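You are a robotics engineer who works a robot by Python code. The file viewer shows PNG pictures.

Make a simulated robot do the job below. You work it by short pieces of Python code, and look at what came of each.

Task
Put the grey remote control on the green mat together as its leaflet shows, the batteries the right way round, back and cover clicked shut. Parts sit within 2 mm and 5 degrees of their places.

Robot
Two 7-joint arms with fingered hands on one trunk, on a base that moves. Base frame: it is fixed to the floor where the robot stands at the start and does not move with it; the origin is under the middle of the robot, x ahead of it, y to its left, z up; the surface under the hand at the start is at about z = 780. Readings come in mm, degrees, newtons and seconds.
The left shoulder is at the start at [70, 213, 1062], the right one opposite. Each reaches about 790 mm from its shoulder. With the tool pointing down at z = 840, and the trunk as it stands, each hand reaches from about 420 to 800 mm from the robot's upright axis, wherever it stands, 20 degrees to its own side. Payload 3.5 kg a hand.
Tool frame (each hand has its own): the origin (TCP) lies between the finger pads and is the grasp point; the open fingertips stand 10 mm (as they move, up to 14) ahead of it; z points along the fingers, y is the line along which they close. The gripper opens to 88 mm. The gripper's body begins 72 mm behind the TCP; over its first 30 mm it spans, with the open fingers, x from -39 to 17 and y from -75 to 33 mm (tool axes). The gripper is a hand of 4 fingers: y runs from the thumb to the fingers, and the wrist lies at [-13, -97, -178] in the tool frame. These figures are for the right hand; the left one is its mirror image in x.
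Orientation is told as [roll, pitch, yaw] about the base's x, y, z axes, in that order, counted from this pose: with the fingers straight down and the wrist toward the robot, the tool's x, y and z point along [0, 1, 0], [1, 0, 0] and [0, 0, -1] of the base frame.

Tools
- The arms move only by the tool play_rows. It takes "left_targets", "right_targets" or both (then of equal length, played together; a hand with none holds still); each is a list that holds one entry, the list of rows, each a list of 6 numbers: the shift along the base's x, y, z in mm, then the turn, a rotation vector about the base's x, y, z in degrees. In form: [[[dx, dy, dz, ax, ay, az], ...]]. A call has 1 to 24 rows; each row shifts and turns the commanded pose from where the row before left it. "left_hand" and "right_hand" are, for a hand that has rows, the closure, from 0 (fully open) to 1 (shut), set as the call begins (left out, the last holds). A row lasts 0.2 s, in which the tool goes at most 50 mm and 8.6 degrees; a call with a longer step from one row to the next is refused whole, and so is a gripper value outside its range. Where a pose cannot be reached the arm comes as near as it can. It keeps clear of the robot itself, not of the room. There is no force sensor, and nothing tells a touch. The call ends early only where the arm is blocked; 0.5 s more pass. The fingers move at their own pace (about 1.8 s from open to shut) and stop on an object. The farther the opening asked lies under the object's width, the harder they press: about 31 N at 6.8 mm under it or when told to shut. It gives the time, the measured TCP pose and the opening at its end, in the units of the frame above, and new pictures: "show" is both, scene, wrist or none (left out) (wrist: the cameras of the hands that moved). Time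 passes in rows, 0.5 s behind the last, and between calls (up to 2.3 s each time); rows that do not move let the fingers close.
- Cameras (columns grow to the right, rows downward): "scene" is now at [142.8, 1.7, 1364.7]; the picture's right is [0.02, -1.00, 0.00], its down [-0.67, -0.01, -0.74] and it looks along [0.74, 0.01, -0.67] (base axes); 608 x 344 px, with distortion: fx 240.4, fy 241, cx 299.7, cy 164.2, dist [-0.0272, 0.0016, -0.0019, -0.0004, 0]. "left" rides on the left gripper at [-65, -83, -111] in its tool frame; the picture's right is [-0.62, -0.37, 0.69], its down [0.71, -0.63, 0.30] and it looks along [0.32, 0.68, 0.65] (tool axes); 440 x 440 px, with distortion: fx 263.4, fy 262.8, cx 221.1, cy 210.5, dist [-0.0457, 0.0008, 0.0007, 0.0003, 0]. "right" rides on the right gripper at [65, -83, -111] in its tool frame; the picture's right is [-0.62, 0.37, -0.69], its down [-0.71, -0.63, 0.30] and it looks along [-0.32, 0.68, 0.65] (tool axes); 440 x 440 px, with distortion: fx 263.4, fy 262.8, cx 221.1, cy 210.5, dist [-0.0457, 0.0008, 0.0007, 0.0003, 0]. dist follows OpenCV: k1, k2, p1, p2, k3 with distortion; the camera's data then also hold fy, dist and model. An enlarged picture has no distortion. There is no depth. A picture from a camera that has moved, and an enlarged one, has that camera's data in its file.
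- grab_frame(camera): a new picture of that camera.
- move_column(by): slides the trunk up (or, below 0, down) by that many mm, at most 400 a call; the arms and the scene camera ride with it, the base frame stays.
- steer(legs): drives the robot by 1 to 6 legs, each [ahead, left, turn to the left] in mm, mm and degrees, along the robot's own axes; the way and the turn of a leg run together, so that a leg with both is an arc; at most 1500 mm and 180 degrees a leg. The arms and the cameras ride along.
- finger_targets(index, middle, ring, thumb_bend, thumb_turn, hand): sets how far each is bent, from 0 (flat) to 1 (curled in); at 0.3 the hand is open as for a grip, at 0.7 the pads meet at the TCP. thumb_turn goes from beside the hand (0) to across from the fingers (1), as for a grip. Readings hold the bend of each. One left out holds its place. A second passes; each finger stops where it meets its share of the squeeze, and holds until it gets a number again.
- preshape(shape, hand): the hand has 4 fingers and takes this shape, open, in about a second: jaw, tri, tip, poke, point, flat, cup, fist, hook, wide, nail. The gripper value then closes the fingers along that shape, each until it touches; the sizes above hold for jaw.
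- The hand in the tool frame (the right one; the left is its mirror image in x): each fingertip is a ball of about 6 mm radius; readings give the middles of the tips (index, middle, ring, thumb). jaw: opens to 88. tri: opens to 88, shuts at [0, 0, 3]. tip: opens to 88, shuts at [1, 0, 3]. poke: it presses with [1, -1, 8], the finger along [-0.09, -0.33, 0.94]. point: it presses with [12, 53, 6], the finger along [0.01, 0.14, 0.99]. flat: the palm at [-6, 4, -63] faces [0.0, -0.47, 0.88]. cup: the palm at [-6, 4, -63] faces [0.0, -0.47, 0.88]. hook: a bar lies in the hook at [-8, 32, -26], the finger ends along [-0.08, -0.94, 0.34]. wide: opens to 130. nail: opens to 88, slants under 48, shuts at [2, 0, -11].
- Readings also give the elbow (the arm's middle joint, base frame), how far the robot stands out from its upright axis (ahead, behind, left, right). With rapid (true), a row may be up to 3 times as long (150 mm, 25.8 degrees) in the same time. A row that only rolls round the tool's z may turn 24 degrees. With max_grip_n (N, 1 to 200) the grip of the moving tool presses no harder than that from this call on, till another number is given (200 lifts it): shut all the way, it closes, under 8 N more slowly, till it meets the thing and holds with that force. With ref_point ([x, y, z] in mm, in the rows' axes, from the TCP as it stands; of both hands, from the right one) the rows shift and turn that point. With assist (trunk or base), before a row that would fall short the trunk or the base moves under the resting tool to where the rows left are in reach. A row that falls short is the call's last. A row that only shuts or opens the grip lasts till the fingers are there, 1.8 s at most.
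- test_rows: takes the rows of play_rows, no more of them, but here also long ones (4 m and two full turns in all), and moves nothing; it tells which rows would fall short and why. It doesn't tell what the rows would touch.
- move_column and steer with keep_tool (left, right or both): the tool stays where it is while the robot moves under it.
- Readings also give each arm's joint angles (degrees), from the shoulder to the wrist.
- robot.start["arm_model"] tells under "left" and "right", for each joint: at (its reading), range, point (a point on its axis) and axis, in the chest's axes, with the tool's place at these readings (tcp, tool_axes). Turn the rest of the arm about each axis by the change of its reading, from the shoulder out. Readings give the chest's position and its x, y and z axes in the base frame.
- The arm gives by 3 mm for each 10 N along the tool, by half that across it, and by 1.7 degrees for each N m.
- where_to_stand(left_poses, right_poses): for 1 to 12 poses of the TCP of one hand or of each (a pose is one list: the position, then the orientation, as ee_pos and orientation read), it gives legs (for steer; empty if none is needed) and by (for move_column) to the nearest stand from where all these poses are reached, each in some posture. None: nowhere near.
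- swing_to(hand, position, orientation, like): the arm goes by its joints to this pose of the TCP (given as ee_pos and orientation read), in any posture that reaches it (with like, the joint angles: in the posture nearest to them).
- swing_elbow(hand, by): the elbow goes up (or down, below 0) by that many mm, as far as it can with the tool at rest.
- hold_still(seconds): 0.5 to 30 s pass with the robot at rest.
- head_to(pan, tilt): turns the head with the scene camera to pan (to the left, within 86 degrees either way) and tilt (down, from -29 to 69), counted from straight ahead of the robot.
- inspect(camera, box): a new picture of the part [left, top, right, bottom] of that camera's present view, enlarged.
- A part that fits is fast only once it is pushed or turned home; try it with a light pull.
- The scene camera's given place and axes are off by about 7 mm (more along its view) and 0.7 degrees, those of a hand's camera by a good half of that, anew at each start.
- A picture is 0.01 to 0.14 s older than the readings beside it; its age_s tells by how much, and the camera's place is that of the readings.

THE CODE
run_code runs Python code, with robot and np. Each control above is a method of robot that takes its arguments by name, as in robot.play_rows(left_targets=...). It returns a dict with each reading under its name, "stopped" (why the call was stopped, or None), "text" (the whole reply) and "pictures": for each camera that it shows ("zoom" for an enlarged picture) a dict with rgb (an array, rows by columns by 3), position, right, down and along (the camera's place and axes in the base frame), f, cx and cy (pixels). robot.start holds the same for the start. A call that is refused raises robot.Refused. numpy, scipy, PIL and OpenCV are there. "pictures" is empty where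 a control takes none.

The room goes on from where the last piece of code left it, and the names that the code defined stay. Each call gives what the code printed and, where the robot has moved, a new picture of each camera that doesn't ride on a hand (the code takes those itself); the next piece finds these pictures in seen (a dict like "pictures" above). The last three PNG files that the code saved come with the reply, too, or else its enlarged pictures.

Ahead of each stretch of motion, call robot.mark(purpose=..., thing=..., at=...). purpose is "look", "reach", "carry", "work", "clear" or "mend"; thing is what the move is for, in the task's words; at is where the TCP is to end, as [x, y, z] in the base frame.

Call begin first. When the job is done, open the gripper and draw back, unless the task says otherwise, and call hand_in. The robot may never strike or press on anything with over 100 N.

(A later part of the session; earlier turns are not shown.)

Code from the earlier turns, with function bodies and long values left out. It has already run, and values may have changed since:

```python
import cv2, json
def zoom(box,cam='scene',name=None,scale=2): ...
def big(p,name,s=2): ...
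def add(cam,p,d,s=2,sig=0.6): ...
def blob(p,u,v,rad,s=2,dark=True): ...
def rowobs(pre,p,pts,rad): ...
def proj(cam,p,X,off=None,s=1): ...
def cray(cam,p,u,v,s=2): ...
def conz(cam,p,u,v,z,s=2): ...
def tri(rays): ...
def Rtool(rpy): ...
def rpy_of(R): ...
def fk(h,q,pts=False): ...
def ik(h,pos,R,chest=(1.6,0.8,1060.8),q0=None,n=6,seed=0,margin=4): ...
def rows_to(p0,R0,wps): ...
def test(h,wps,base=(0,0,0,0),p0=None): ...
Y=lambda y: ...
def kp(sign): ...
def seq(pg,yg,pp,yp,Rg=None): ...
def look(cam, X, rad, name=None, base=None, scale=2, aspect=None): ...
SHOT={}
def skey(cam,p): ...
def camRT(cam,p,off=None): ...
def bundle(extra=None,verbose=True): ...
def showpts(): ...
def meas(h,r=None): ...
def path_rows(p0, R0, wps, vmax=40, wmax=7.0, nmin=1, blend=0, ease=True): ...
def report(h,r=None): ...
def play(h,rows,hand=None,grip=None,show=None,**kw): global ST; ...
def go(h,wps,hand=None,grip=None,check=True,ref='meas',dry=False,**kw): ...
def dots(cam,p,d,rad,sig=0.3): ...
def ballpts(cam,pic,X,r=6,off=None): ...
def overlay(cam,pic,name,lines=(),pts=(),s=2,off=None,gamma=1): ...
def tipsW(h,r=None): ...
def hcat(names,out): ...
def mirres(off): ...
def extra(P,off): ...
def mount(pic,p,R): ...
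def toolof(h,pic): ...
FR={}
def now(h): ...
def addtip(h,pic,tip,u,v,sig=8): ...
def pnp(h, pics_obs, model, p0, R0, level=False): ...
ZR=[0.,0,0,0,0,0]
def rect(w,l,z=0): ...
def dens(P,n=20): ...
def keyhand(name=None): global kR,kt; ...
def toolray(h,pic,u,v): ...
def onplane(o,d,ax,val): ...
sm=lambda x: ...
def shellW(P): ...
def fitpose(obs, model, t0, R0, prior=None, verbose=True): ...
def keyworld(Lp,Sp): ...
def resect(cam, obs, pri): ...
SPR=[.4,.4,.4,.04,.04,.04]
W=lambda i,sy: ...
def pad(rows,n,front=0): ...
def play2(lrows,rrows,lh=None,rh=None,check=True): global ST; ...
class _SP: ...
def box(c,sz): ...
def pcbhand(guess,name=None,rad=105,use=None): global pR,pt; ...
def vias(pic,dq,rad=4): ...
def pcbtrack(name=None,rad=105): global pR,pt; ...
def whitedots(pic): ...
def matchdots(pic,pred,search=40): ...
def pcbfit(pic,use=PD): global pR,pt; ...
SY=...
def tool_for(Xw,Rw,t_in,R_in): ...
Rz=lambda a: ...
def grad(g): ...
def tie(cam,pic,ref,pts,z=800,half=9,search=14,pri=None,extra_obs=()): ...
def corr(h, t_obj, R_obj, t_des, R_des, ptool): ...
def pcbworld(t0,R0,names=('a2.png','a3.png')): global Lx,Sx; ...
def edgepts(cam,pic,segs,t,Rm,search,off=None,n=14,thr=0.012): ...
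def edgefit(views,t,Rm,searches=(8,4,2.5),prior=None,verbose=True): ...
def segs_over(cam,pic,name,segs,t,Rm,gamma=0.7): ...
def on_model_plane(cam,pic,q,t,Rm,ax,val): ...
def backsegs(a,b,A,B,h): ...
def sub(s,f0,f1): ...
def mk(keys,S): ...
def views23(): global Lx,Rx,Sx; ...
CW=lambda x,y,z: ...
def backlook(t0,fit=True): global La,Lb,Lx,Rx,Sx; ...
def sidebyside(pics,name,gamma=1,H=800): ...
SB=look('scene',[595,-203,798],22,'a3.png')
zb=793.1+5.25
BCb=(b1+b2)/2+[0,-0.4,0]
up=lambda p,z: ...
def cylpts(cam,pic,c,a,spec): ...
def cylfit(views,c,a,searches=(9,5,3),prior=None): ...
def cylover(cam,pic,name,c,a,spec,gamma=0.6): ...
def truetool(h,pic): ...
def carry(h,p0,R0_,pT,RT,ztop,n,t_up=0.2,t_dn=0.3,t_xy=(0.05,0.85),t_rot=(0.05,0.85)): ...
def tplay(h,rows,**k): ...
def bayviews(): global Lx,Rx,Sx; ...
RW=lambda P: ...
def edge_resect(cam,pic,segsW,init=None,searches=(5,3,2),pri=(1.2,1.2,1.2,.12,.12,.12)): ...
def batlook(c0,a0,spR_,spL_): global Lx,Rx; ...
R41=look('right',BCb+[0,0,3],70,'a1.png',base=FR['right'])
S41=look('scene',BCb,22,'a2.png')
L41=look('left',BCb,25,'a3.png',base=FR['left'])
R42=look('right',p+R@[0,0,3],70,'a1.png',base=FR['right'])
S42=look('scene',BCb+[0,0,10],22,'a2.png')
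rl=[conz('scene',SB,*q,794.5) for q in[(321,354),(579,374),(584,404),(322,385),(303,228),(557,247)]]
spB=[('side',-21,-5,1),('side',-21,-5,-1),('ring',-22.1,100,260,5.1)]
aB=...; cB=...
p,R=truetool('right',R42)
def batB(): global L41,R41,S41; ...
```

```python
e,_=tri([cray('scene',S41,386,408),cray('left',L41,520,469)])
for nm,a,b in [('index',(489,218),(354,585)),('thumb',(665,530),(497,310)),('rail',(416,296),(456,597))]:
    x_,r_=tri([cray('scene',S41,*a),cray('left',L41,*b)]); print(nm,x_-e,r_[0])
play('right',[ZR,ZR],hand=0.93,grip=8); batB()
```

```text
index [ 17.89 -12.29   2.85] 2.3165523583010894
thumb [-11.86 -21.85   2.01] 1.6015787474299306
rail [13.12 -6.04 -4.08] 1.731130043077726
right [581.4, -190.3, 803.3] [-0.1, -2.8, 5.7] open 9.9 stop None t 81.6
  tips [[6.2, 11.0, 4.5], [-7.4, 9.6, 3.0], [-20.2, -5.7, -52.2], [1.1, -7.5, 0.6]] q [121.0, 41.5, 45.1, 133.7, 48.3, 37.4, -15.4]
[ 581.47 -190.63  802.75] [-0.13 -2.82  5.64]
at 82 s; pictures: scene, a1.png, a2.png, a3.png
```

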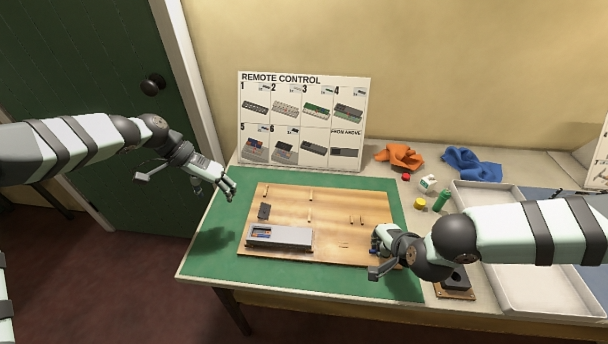

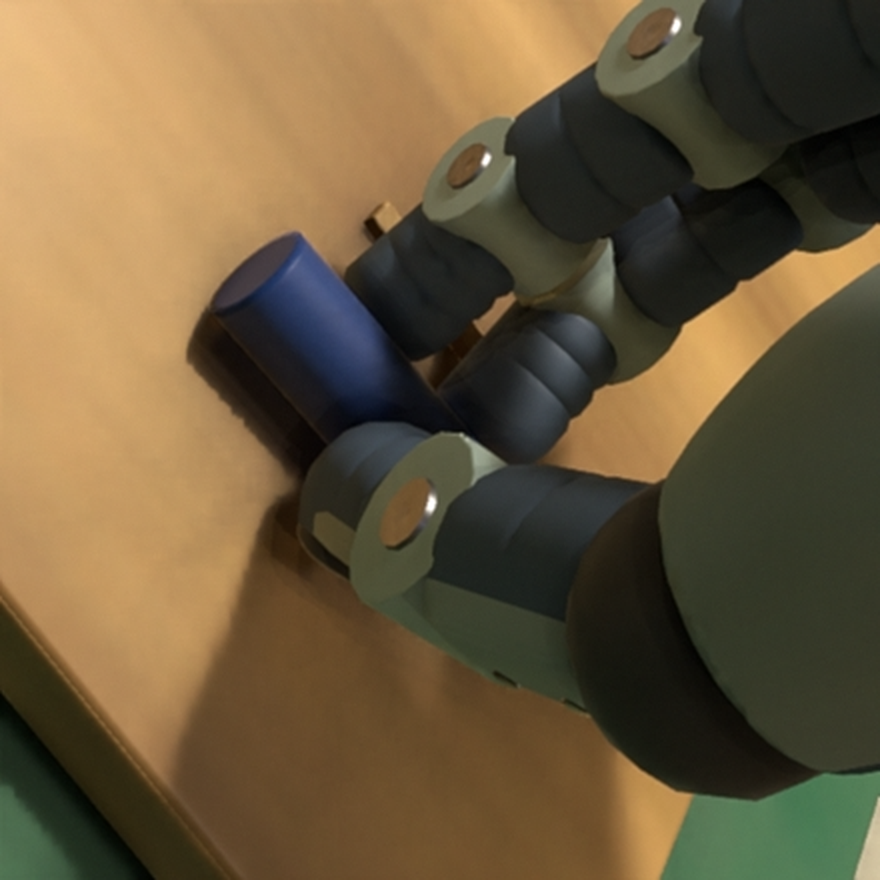

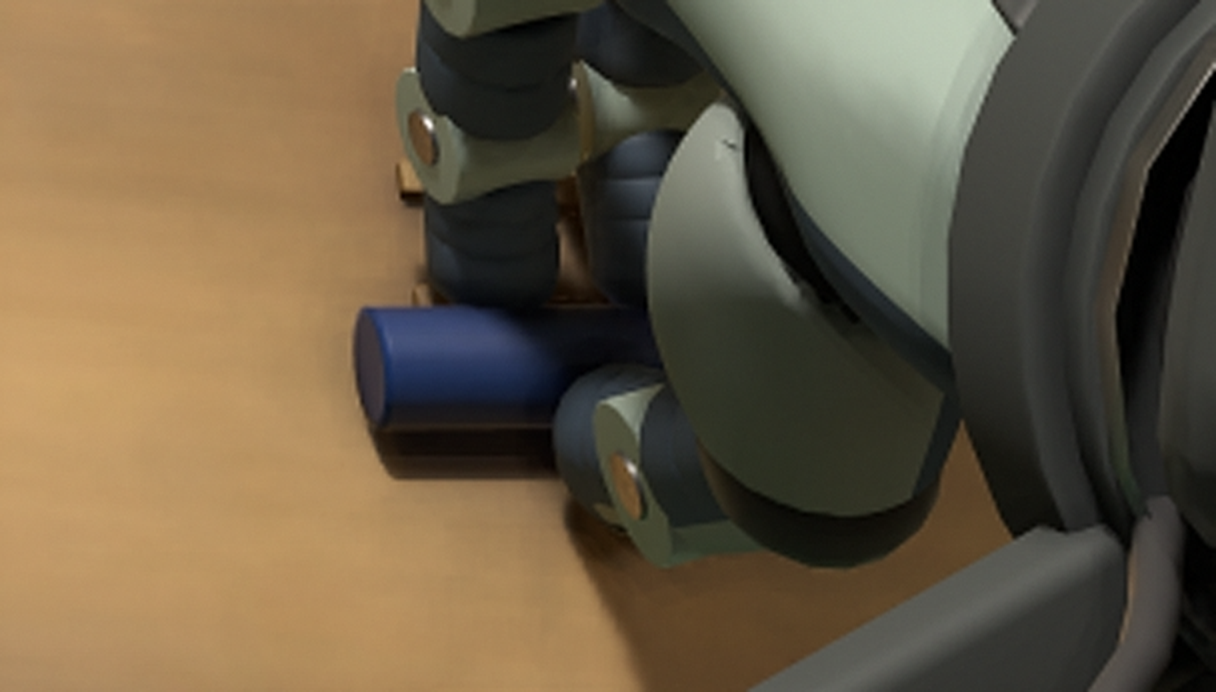

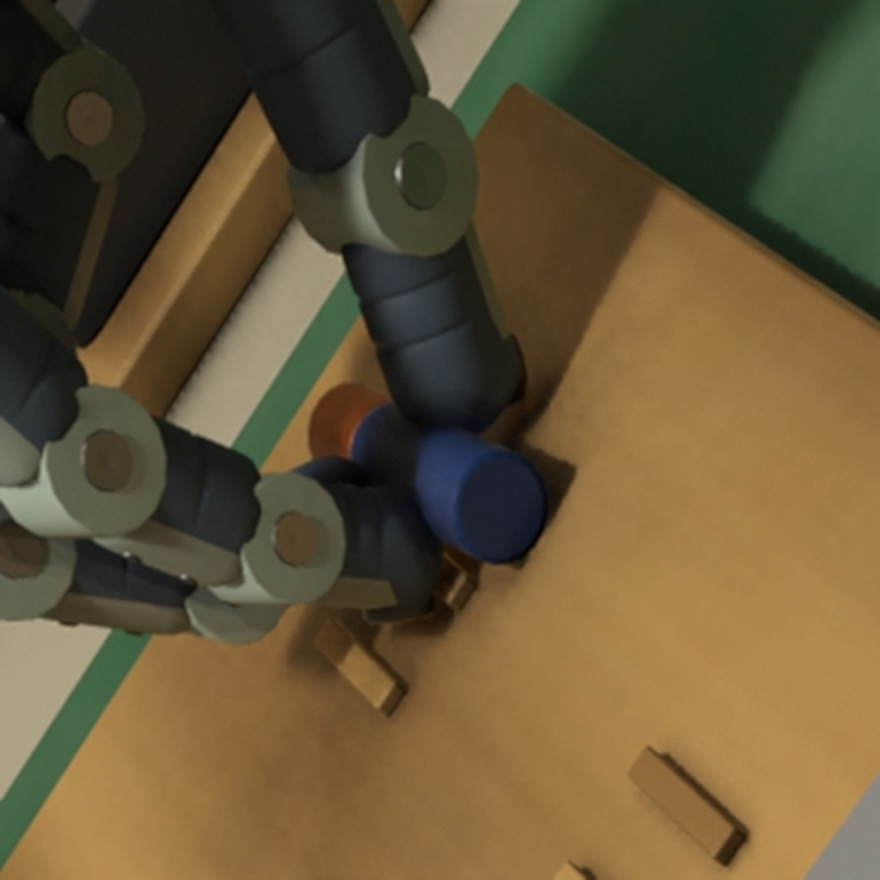

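```python
robot.mark(purpose='carry',thing='second battery',at=[625,97,830])
play('right',[[0,0,3.5,0,0,0],[0,0,7,0,0,0]])
p,R=now('right'); print(p,rpy_of(R)); R42=look('right',p+R@[0,0,3],70,'a1.png',base=FR['right']); S42=look('scene',BCb+[0,0,10],22,'a2.png'); now('left'); L42=look('left',BCb+[0,0,10],25,'a3.png',base=FR['left'])
```

```text
right [580.9, -189.7, 813.1] [-0.2, -2.7, 5.7] open 7.5 stop None t 82.5
  tips [[7.4, 7.5, 2.8], [-7.1, 9.6, 2.9], [-20.6, -3.9, -54.9], [-0.6, -8.3, 1.4]] q [123.0, 41.6, 45.5, 134.4, 49.5, 35.6, -14.2]
[ 580.59 -189.76  812.44] [-0.09 -2.72  5.76]
at 83 s; pictures: scene, a1.png, a2.png, a3.png
```

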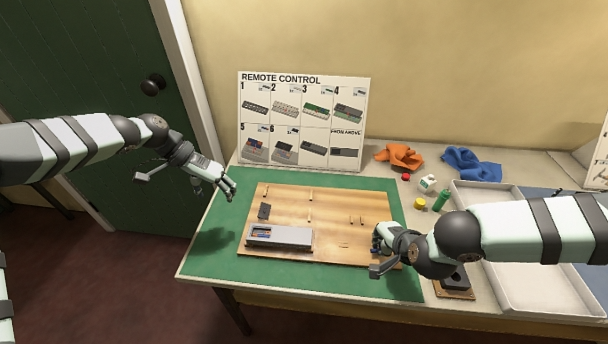

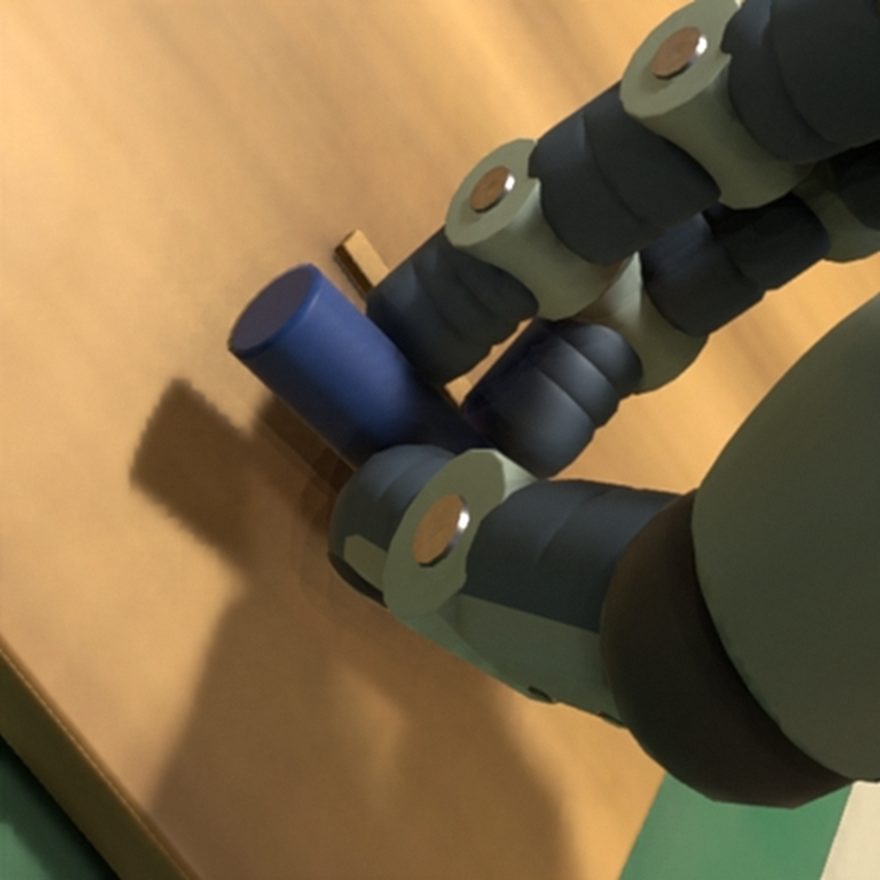

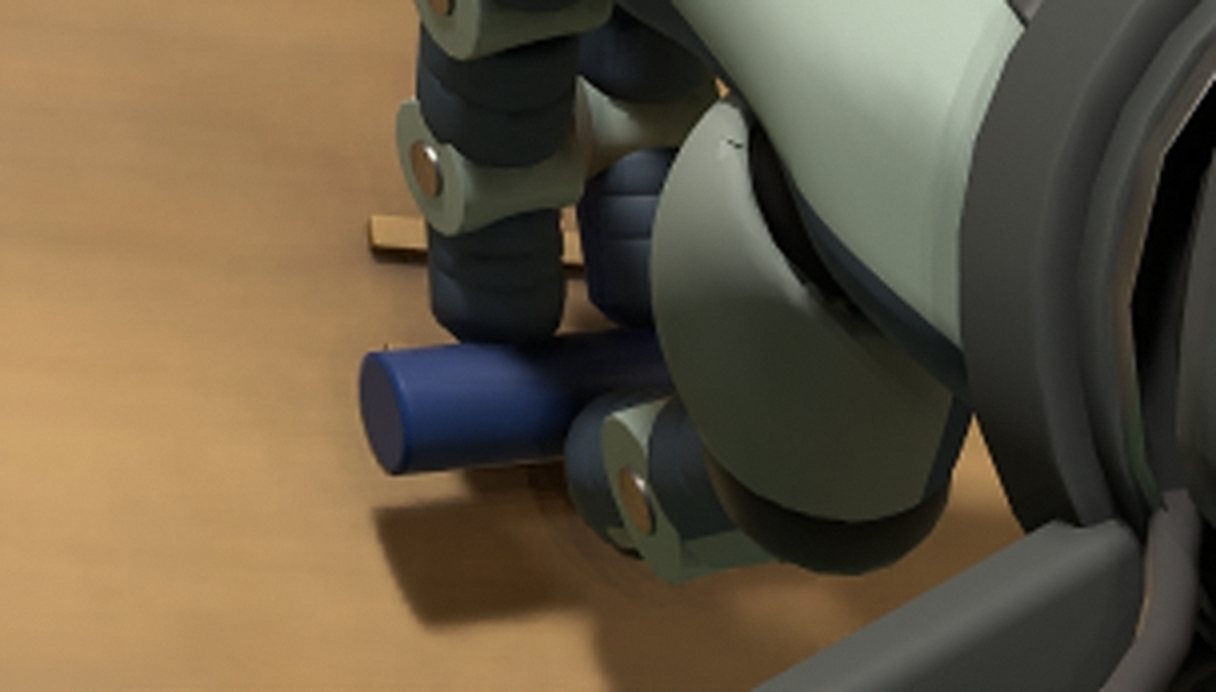

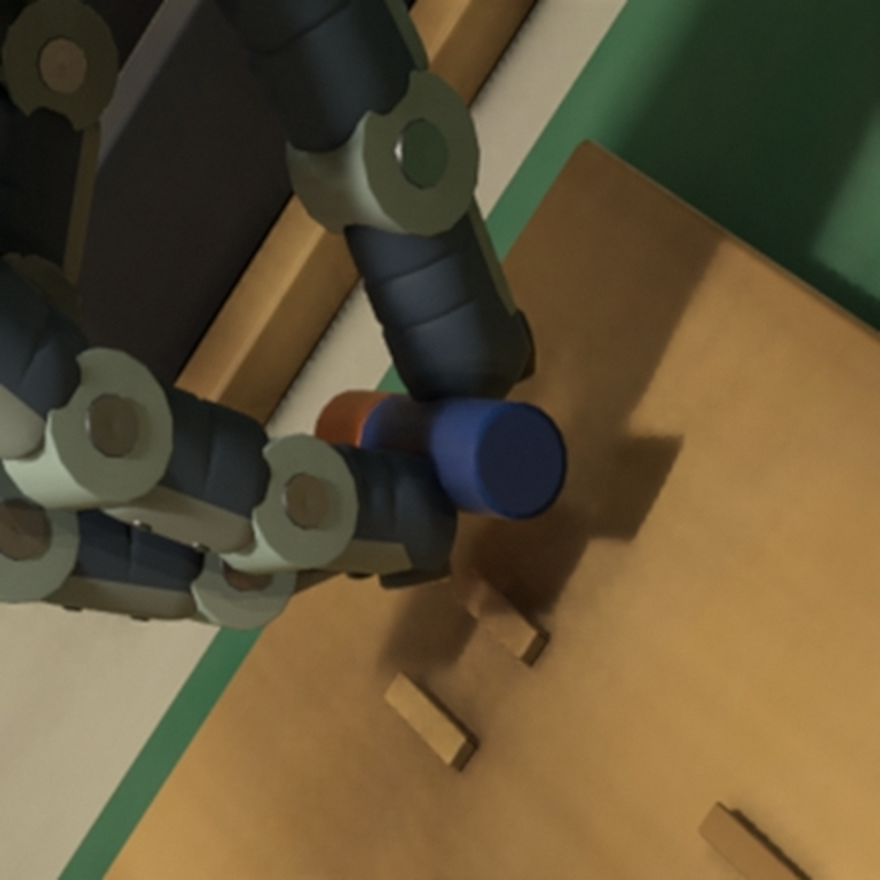

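```python
e,_=tri([cray('scene',S42,381,413),cray('left',L42,521,460)])
e2,_=tri([cray('right',R42,271,311),cray('scene',S42,381,413)]); print(e,e2)
p,R=toolof('right',R42)
SHOT[skey('scene',S42)]=np.array([0.03,-0.3,0.2,0.03,0,-0.01])
resect('right',[(R42,rl[4],(357,230),2)],[1.3,1.3,1.3,.05,.05,.05])
spB=[('side',-21,-13,1),('side',-21,-10,-1),('ring',-22.1,100,260,5.1),('ring',-22.1,-80,80,5.0)]
cB,aB=cylfit([('scene',S42,spB),('right',R42,spB)],e2+Rz(-81)@[22.2,0,0],Rz(-81)@[1,0,0])
p,R=truetool('right',R42); print(p,R.T@(cB-p),R.T@aB)
idx,_=tri([cray('scene',S42,496,290),cray('left',L42,396,517)]); th,_=tri([cray('scene',S42,637,470),cray('left',L42,457,340)])
print('index-end',idx-e,'thumb-end',th-e,'axis',aB)
cylover('right',R42,'a1.png',cB,aB,spB)
```

```text
[ 579.33 -170.72  808.64] [ 581.63 -172.07  801.07]
resect right [ 3.7  -2.42  0.43  0.01  0.02 -0.  ] res [ 0.5 -0.3]
cylfit n 50 med px 0.49 [ 585.91 -194.95  798.64] yaw -83.12 rise -2.37
[ 583.72 -190.16  815.64] [-4.96  0.89 17.07] [-1.    0.02  0.04]
index-end [ 11.2  -11.74   3.19] thumb-end [ -6.19 -20.25   4.21] axis [ 0.12 -0.99 -0.04]
at 83 s; pictures: a1.png
```

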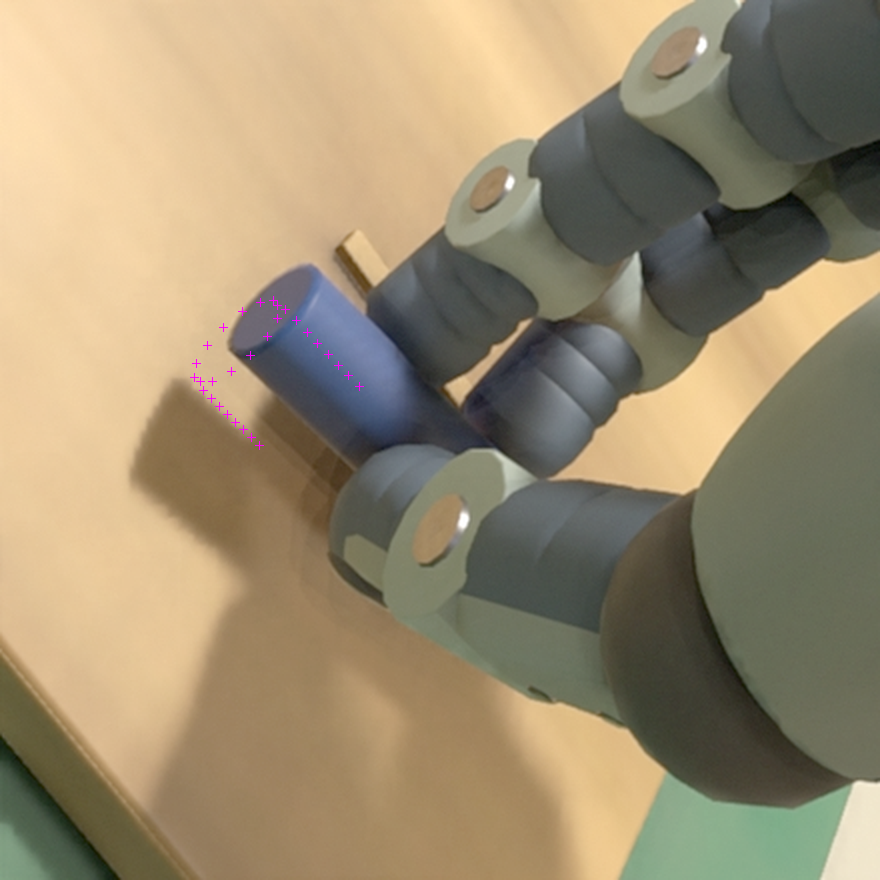

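```python
SHOT.pop(skey('right',R42),None)
ST=robot.hold_still(seconds=1.0); report('right')
p,R=now('right'); R44=look('right',p+R@[0,0,3],70,base=FR['right'])
print(R44['cx'],R42['cx'],R44['cy'],R42['cy'])
def shift(a,b,u,v,h=25):
    ga=cv2.cvtColor(a['rgb'],cv2.COLOR_RGB2GRAY).astype(np.float32); gb=cv2.cvtColor(b['rgb'],cv2.COLOR_RGB2GRAY).astype(np.float32)
    d=np.array([b['cx']-a['cx'],b['cy']-a['cy']])
    A=cv2.getRectSubPix(ga,(2*h,2*h),(u/2,v/2)); B=cv2.getRectSubPix(gb,(2*h,2*h),(float(u/2+d[0]),float(v/2+d[1])))
    return cv2.phaseCorrelate(A,B,cv2.createHanningWindow((2*h,2*h),cv2.CV_32F))[0]
print(shift(R42,R44,275,315),shift(R42,R44,490,190))
sidebyside([R42,R44],'a1.png',0.7)
```

```text
right [581.3, -189.5, 813.0] [-0.2, -2.8, 5.8] open 7.5 stop None t 83.5
  tips [[6.3, 9.1, 2.3], [-7.1, 9.6, 2.9], [-21.1, -4.2, -54.1], [-0.6, -8.3, 1.4]] q [122.9, 41.6, 45.5, 134.4, 49.5, 35.6, -14.3]
245.6 245.6 60.7 60.7
(0.02319340183267471, -4.6633850303366415) (1.05135606247606, -3.7835950894803503)
at 84 s; pictures: scene, a1.png
```

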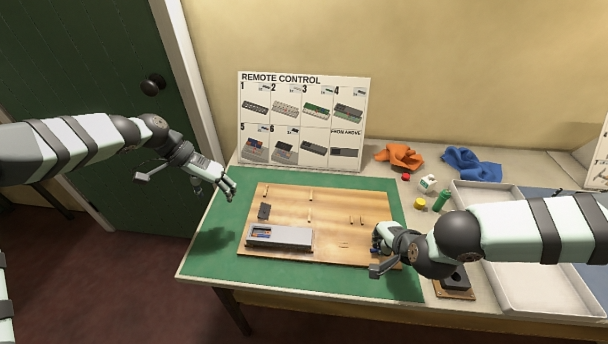

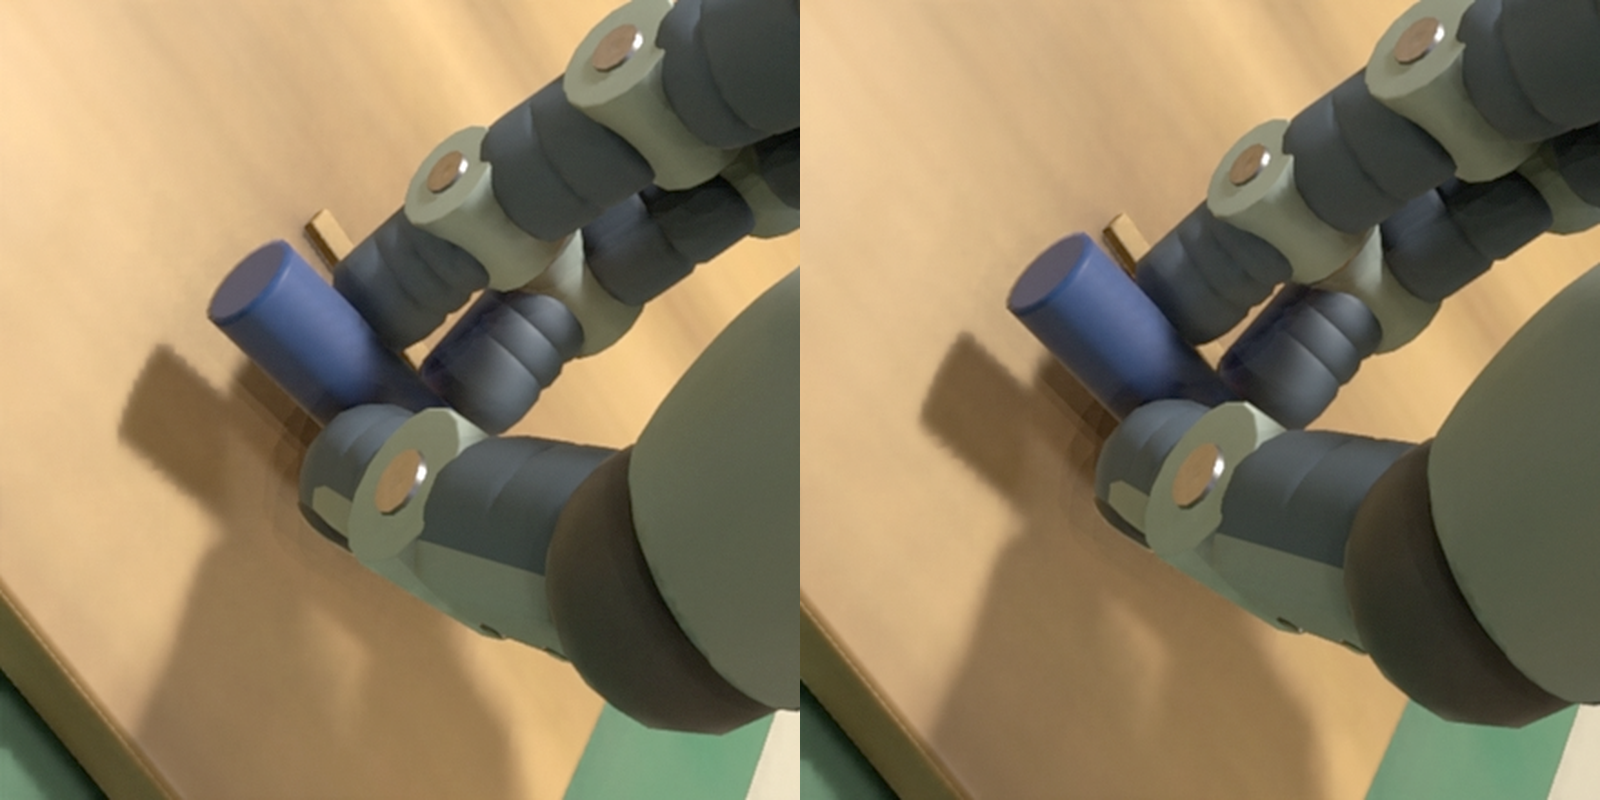

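```python
eT=onplane(*toolray('right',R44,271,302),2,6.0); print(eT)
cin=eT+np.array([-22.2,0.3,0]); ain=np.array([-1,0.01,0])
RT=Rz(SY-0.8)@Rtool([0,-2.7,0]); slotF=RW([47.25,-7.2,0]); pT=up(slotF,832.5)-RT@cin+[-1.5,0,0]; print(pT)
p0,R0_=meas('right')
if tplay('right',carry('right',p0,R0_,pT,RT,848,17,t_up=0.3,t_dn=0.25,t_xy=(0.03,0.92))):
    p,R=now('right'); R45=look('right',p+R@[5,0,8],80,'a1.png',base=FR['right']); now('left'); L45=look('left',shellW([0,47,22]),50,'a2.png',base=FR['left'])
```

```text
[20.56 -1.01  6.  ]
[624.1   99.21 838.53]
max [ 4.22 28.49 10.61  0.02  0.01  0.95]
right [624.5, 98.5, 838.0] [0.2, -2.4, -4.5] open 6.5 stop None t 87.8
  tips [[6.3, 9.1, 2.3], [-7.1, 9.6, 2.9], [-20.8, -6.3, -47.1], [0.1, -10.1, 2.4]] q [117.7, -20.6, 62.4, 84.4, 68.3, 8.1, 19.9]
at 88 s; pictures: scene, a1.png, a2.png
```

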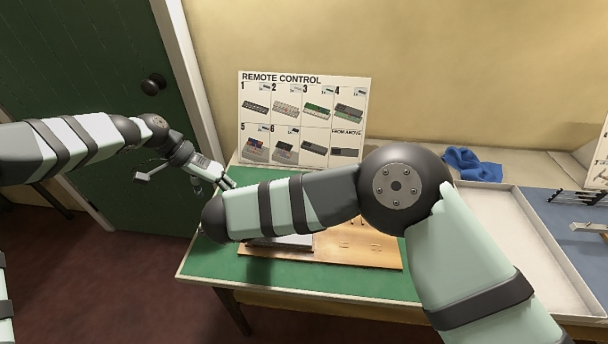

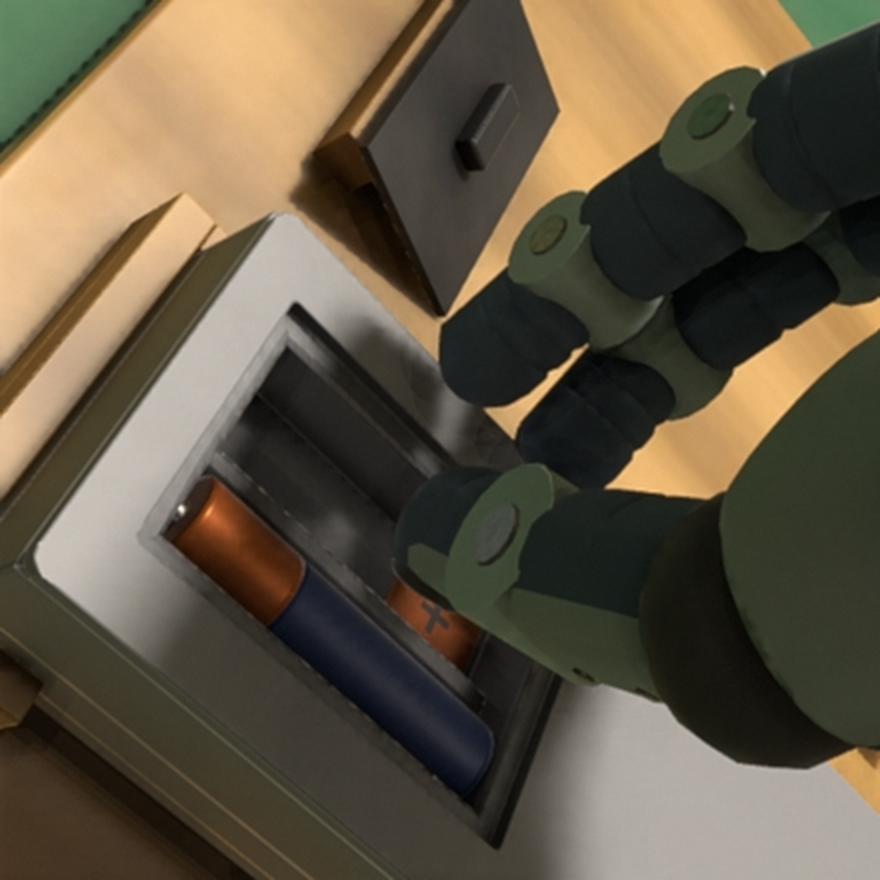

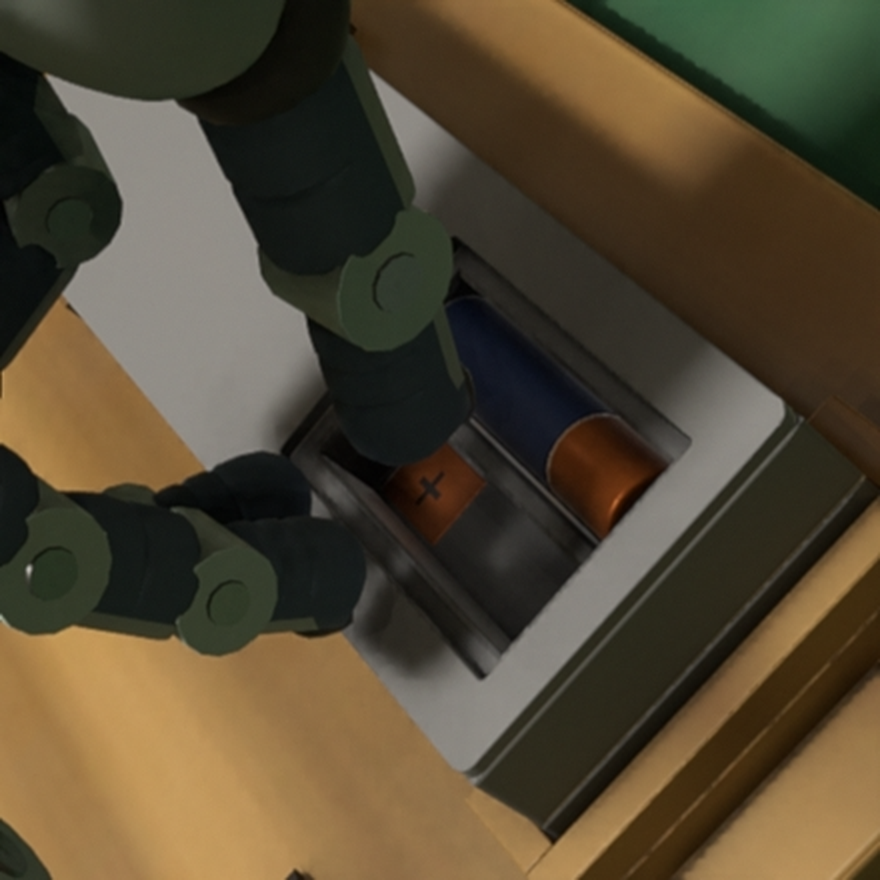

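```python
big(FR['left'],'a1.png'); big(FR['right'],'a2.png'); Sf=zoom([160,180,440,344],name='a3.png')
```

```text
at 88 s; pictures: a1.png, a2.png, a3.png
```

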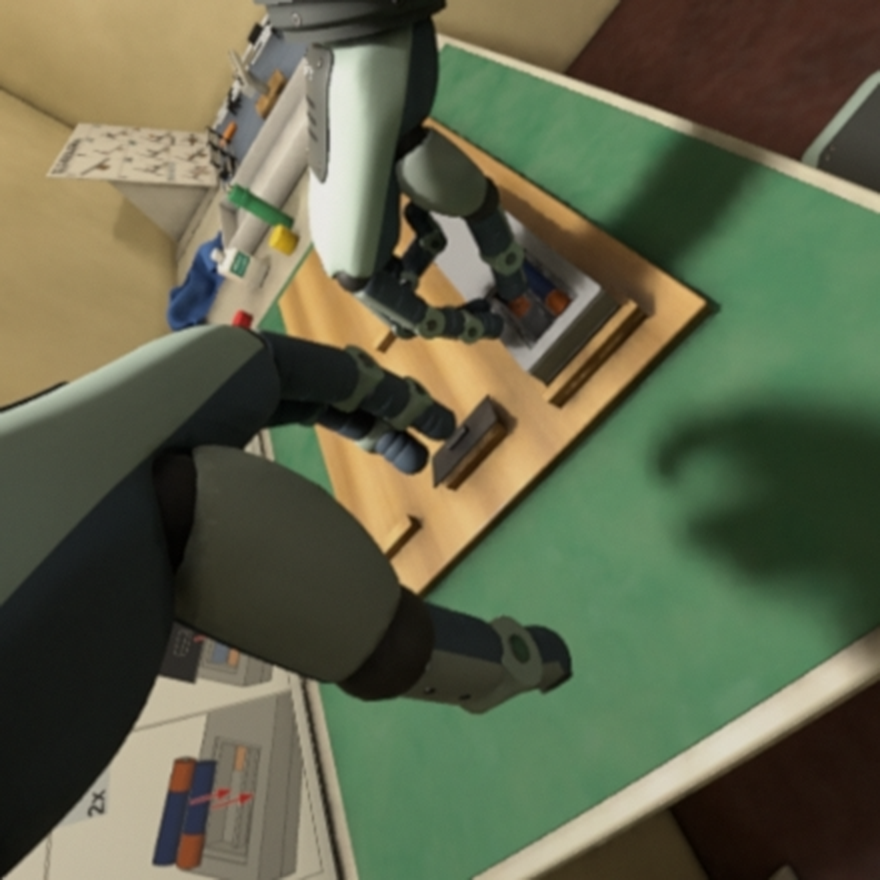

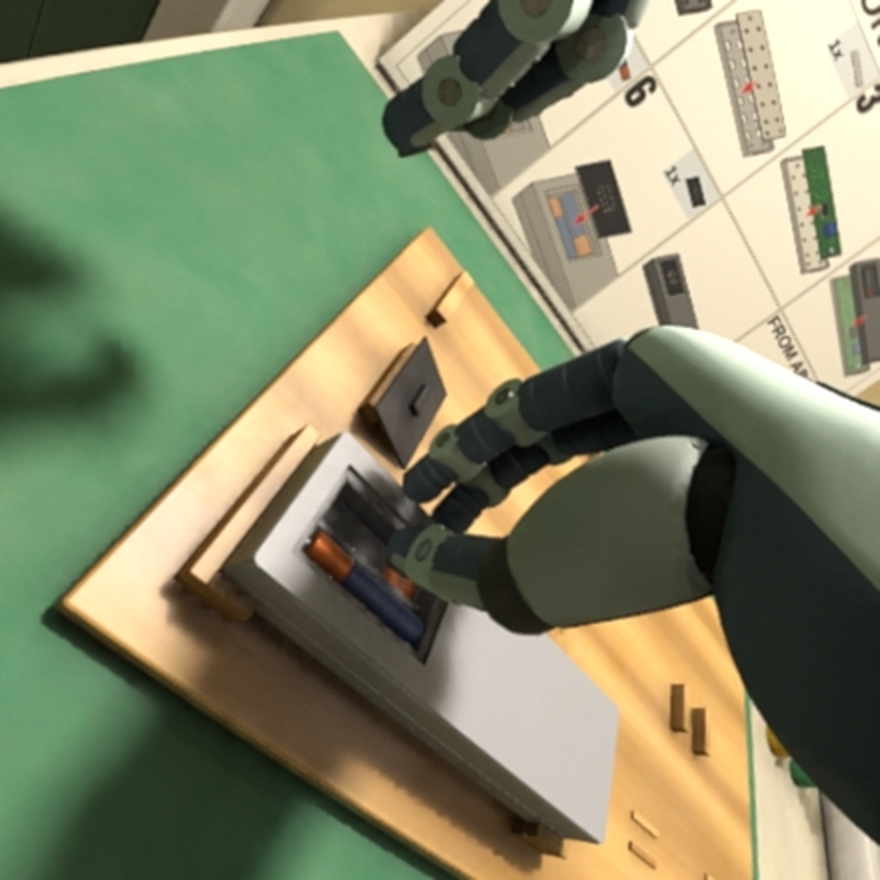

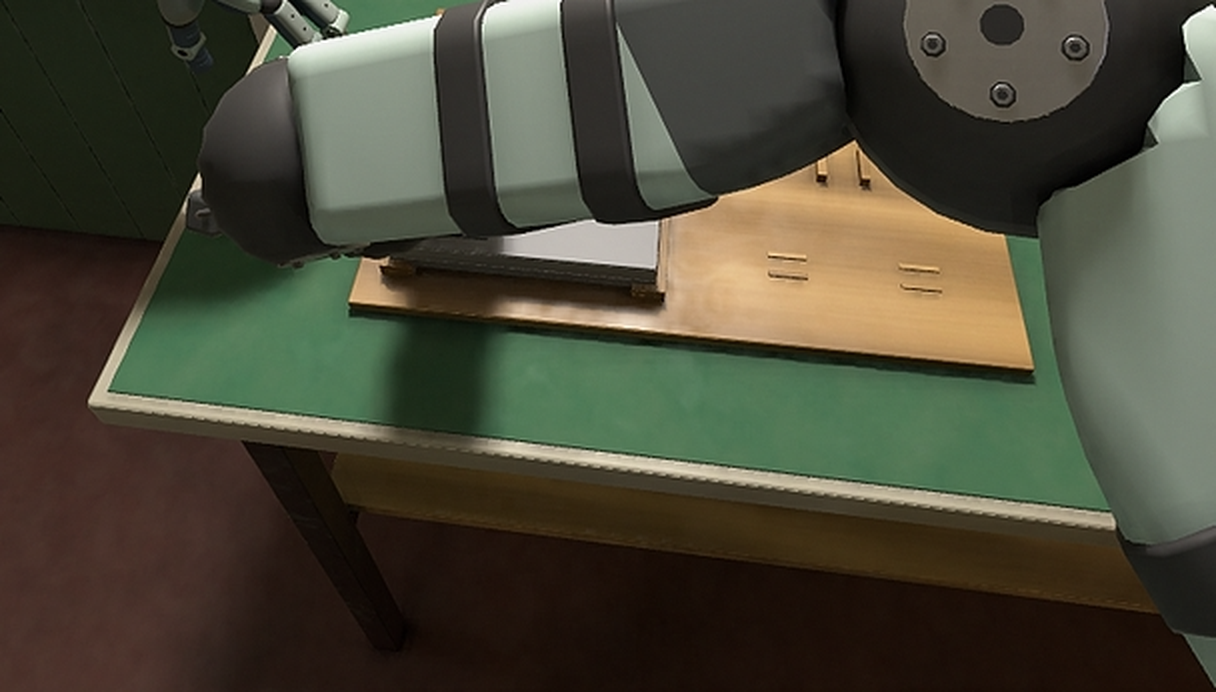

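```python
robot.mark(purpose='mend',thing='second battery',at=[600,-300,980])
p0,R0_=meas('right')
go('right',[(p0+[0,-5,40],Y(-4)),([600,-300,980],Y(0))],hand=0.72,grip=200,vmax=42,blend=1)
p,R=now('right'); big(FR['right'],'a2.png'); now('left'); big(FR['left'],'a1.png'); Sf=zoom([170,130,450,310],name='a3.png')
```

```text
right [599.9, -301.3, 980.0] [0.1, -0.3, -0.2] open 24.7 stop None t 91.5
  tips [[6.5, 17.7, 2.9], [-8.0, 17.8, 2.6], [-20.8, -6.3, -47.1], [-0.4, -18.3, 1.7]] q [148.4, 62.1, 55.7, 123.1, 71.7, 0.2, -31.7]
at 92 s; pictures: scene, a2.png, a1.png, a3.png
```

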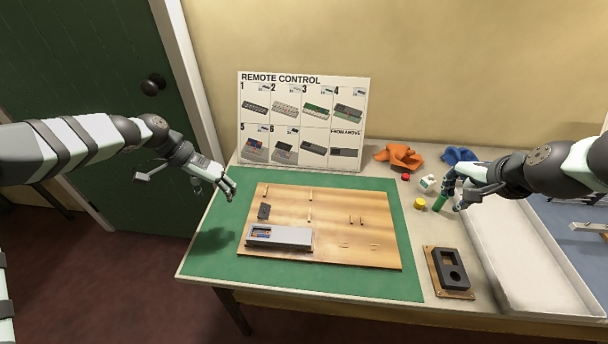

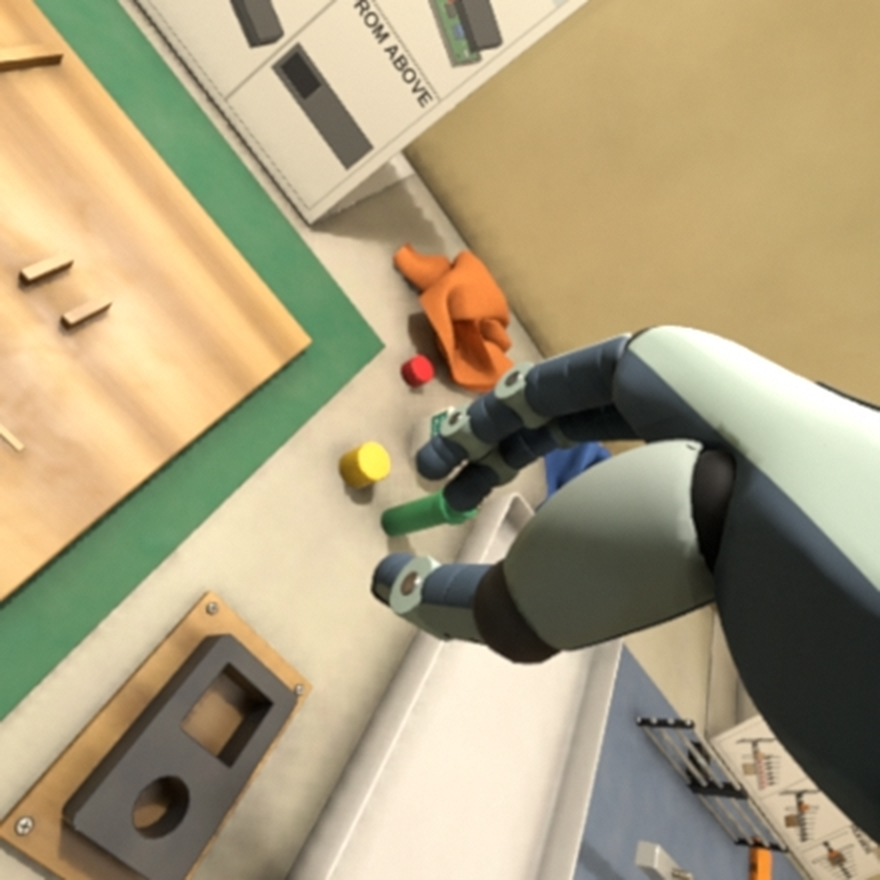

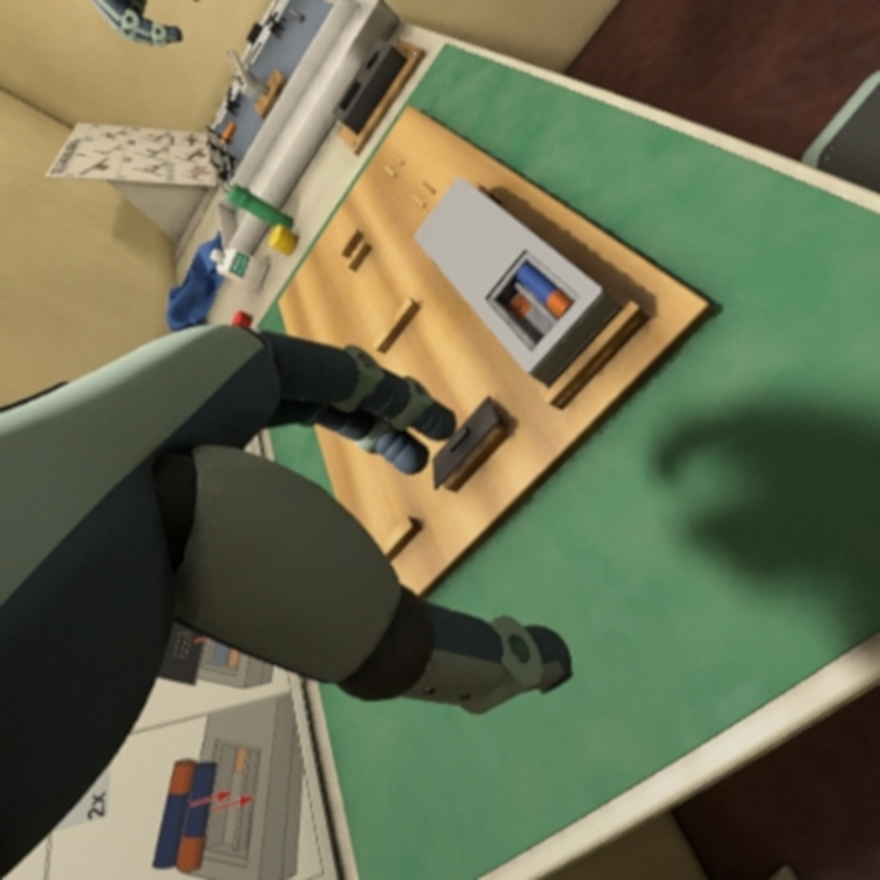

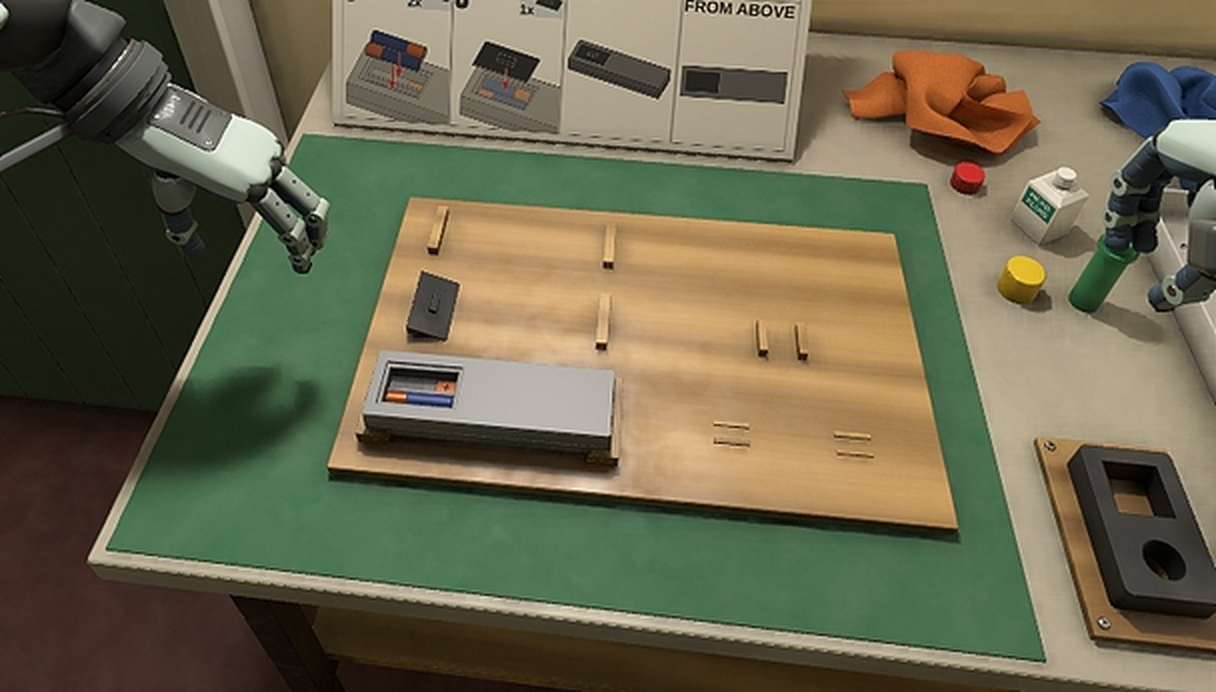

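```python
import inspect as _ins
robot.mark(purpose="mend", thing="battery", at=[600,-301,980])
r=robot.head_to(pan=0,tilt=69)
print(r['text'])
p=r['pictures']['scene']
from PIL import Image
Image.fromarray(p['rgb']).resize((1216*3//2,688*3//2),Image.LANCZOS).save('s_down.png')
```

```text
time: 92.8
left_ee_pos: [670.4, 212.4, 890.9]
left_orientation: [0.3, -0.5, -93.7]
left_opening: 64.5
left_shape: tri
left_bend: [0.41, 0.43, 0.95, 0.4, 0.99]
left_fingertips: [[-6.5, 37.0, 4.5], [7.3, 35.5, 2.9], [20.6, -5.3, -47.5], [0.6, -38.5, 3.4]]
left_joint angles: [128.8, 31.9, 18.7, 79.0, -3.8, -60.8, -100.8]
left_elbow: [423.2, 346.1, 1198.1]
right_ee_pos: [600.0, -301.5, 980.0]
right_orientation: [0.2, -0.3, -0.2]
right_opening: 24.7
right_shape: tri
right_bend: [0.59, 0.59, 0.95, 0.59, 1.0]
right_fingertips: [[6.5, 17.7, 2.9], [-8.0, 17.8, 2.6], [-20.8, -6.3, -47.1], [-0.4, -18.3, 1.7]]
right_joint angles: [148.4, 62.1, 55.7, 123.1, 71.7, 0.2, -31.7]
right_elbow: [306.0, -474.9, 1187.7]
trunk travel left (down, up): [-625.0, 215.0]
robot x, y, heading: [137.7, -15.1, -0.0]
stands out: [595.0, 265.0, 432.0, 536.0]
chest position: [140.1, -14.8, 1059.8]
chest axes: [[1.0, -0.0001, -0.0031], [0.0001, 1.0, 0.0002], [0.0031, -0.0002, 1.0]]
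head pan, tilt: [0.0, 68.7]
at 93 s; pictures: scene, s_down.png
```

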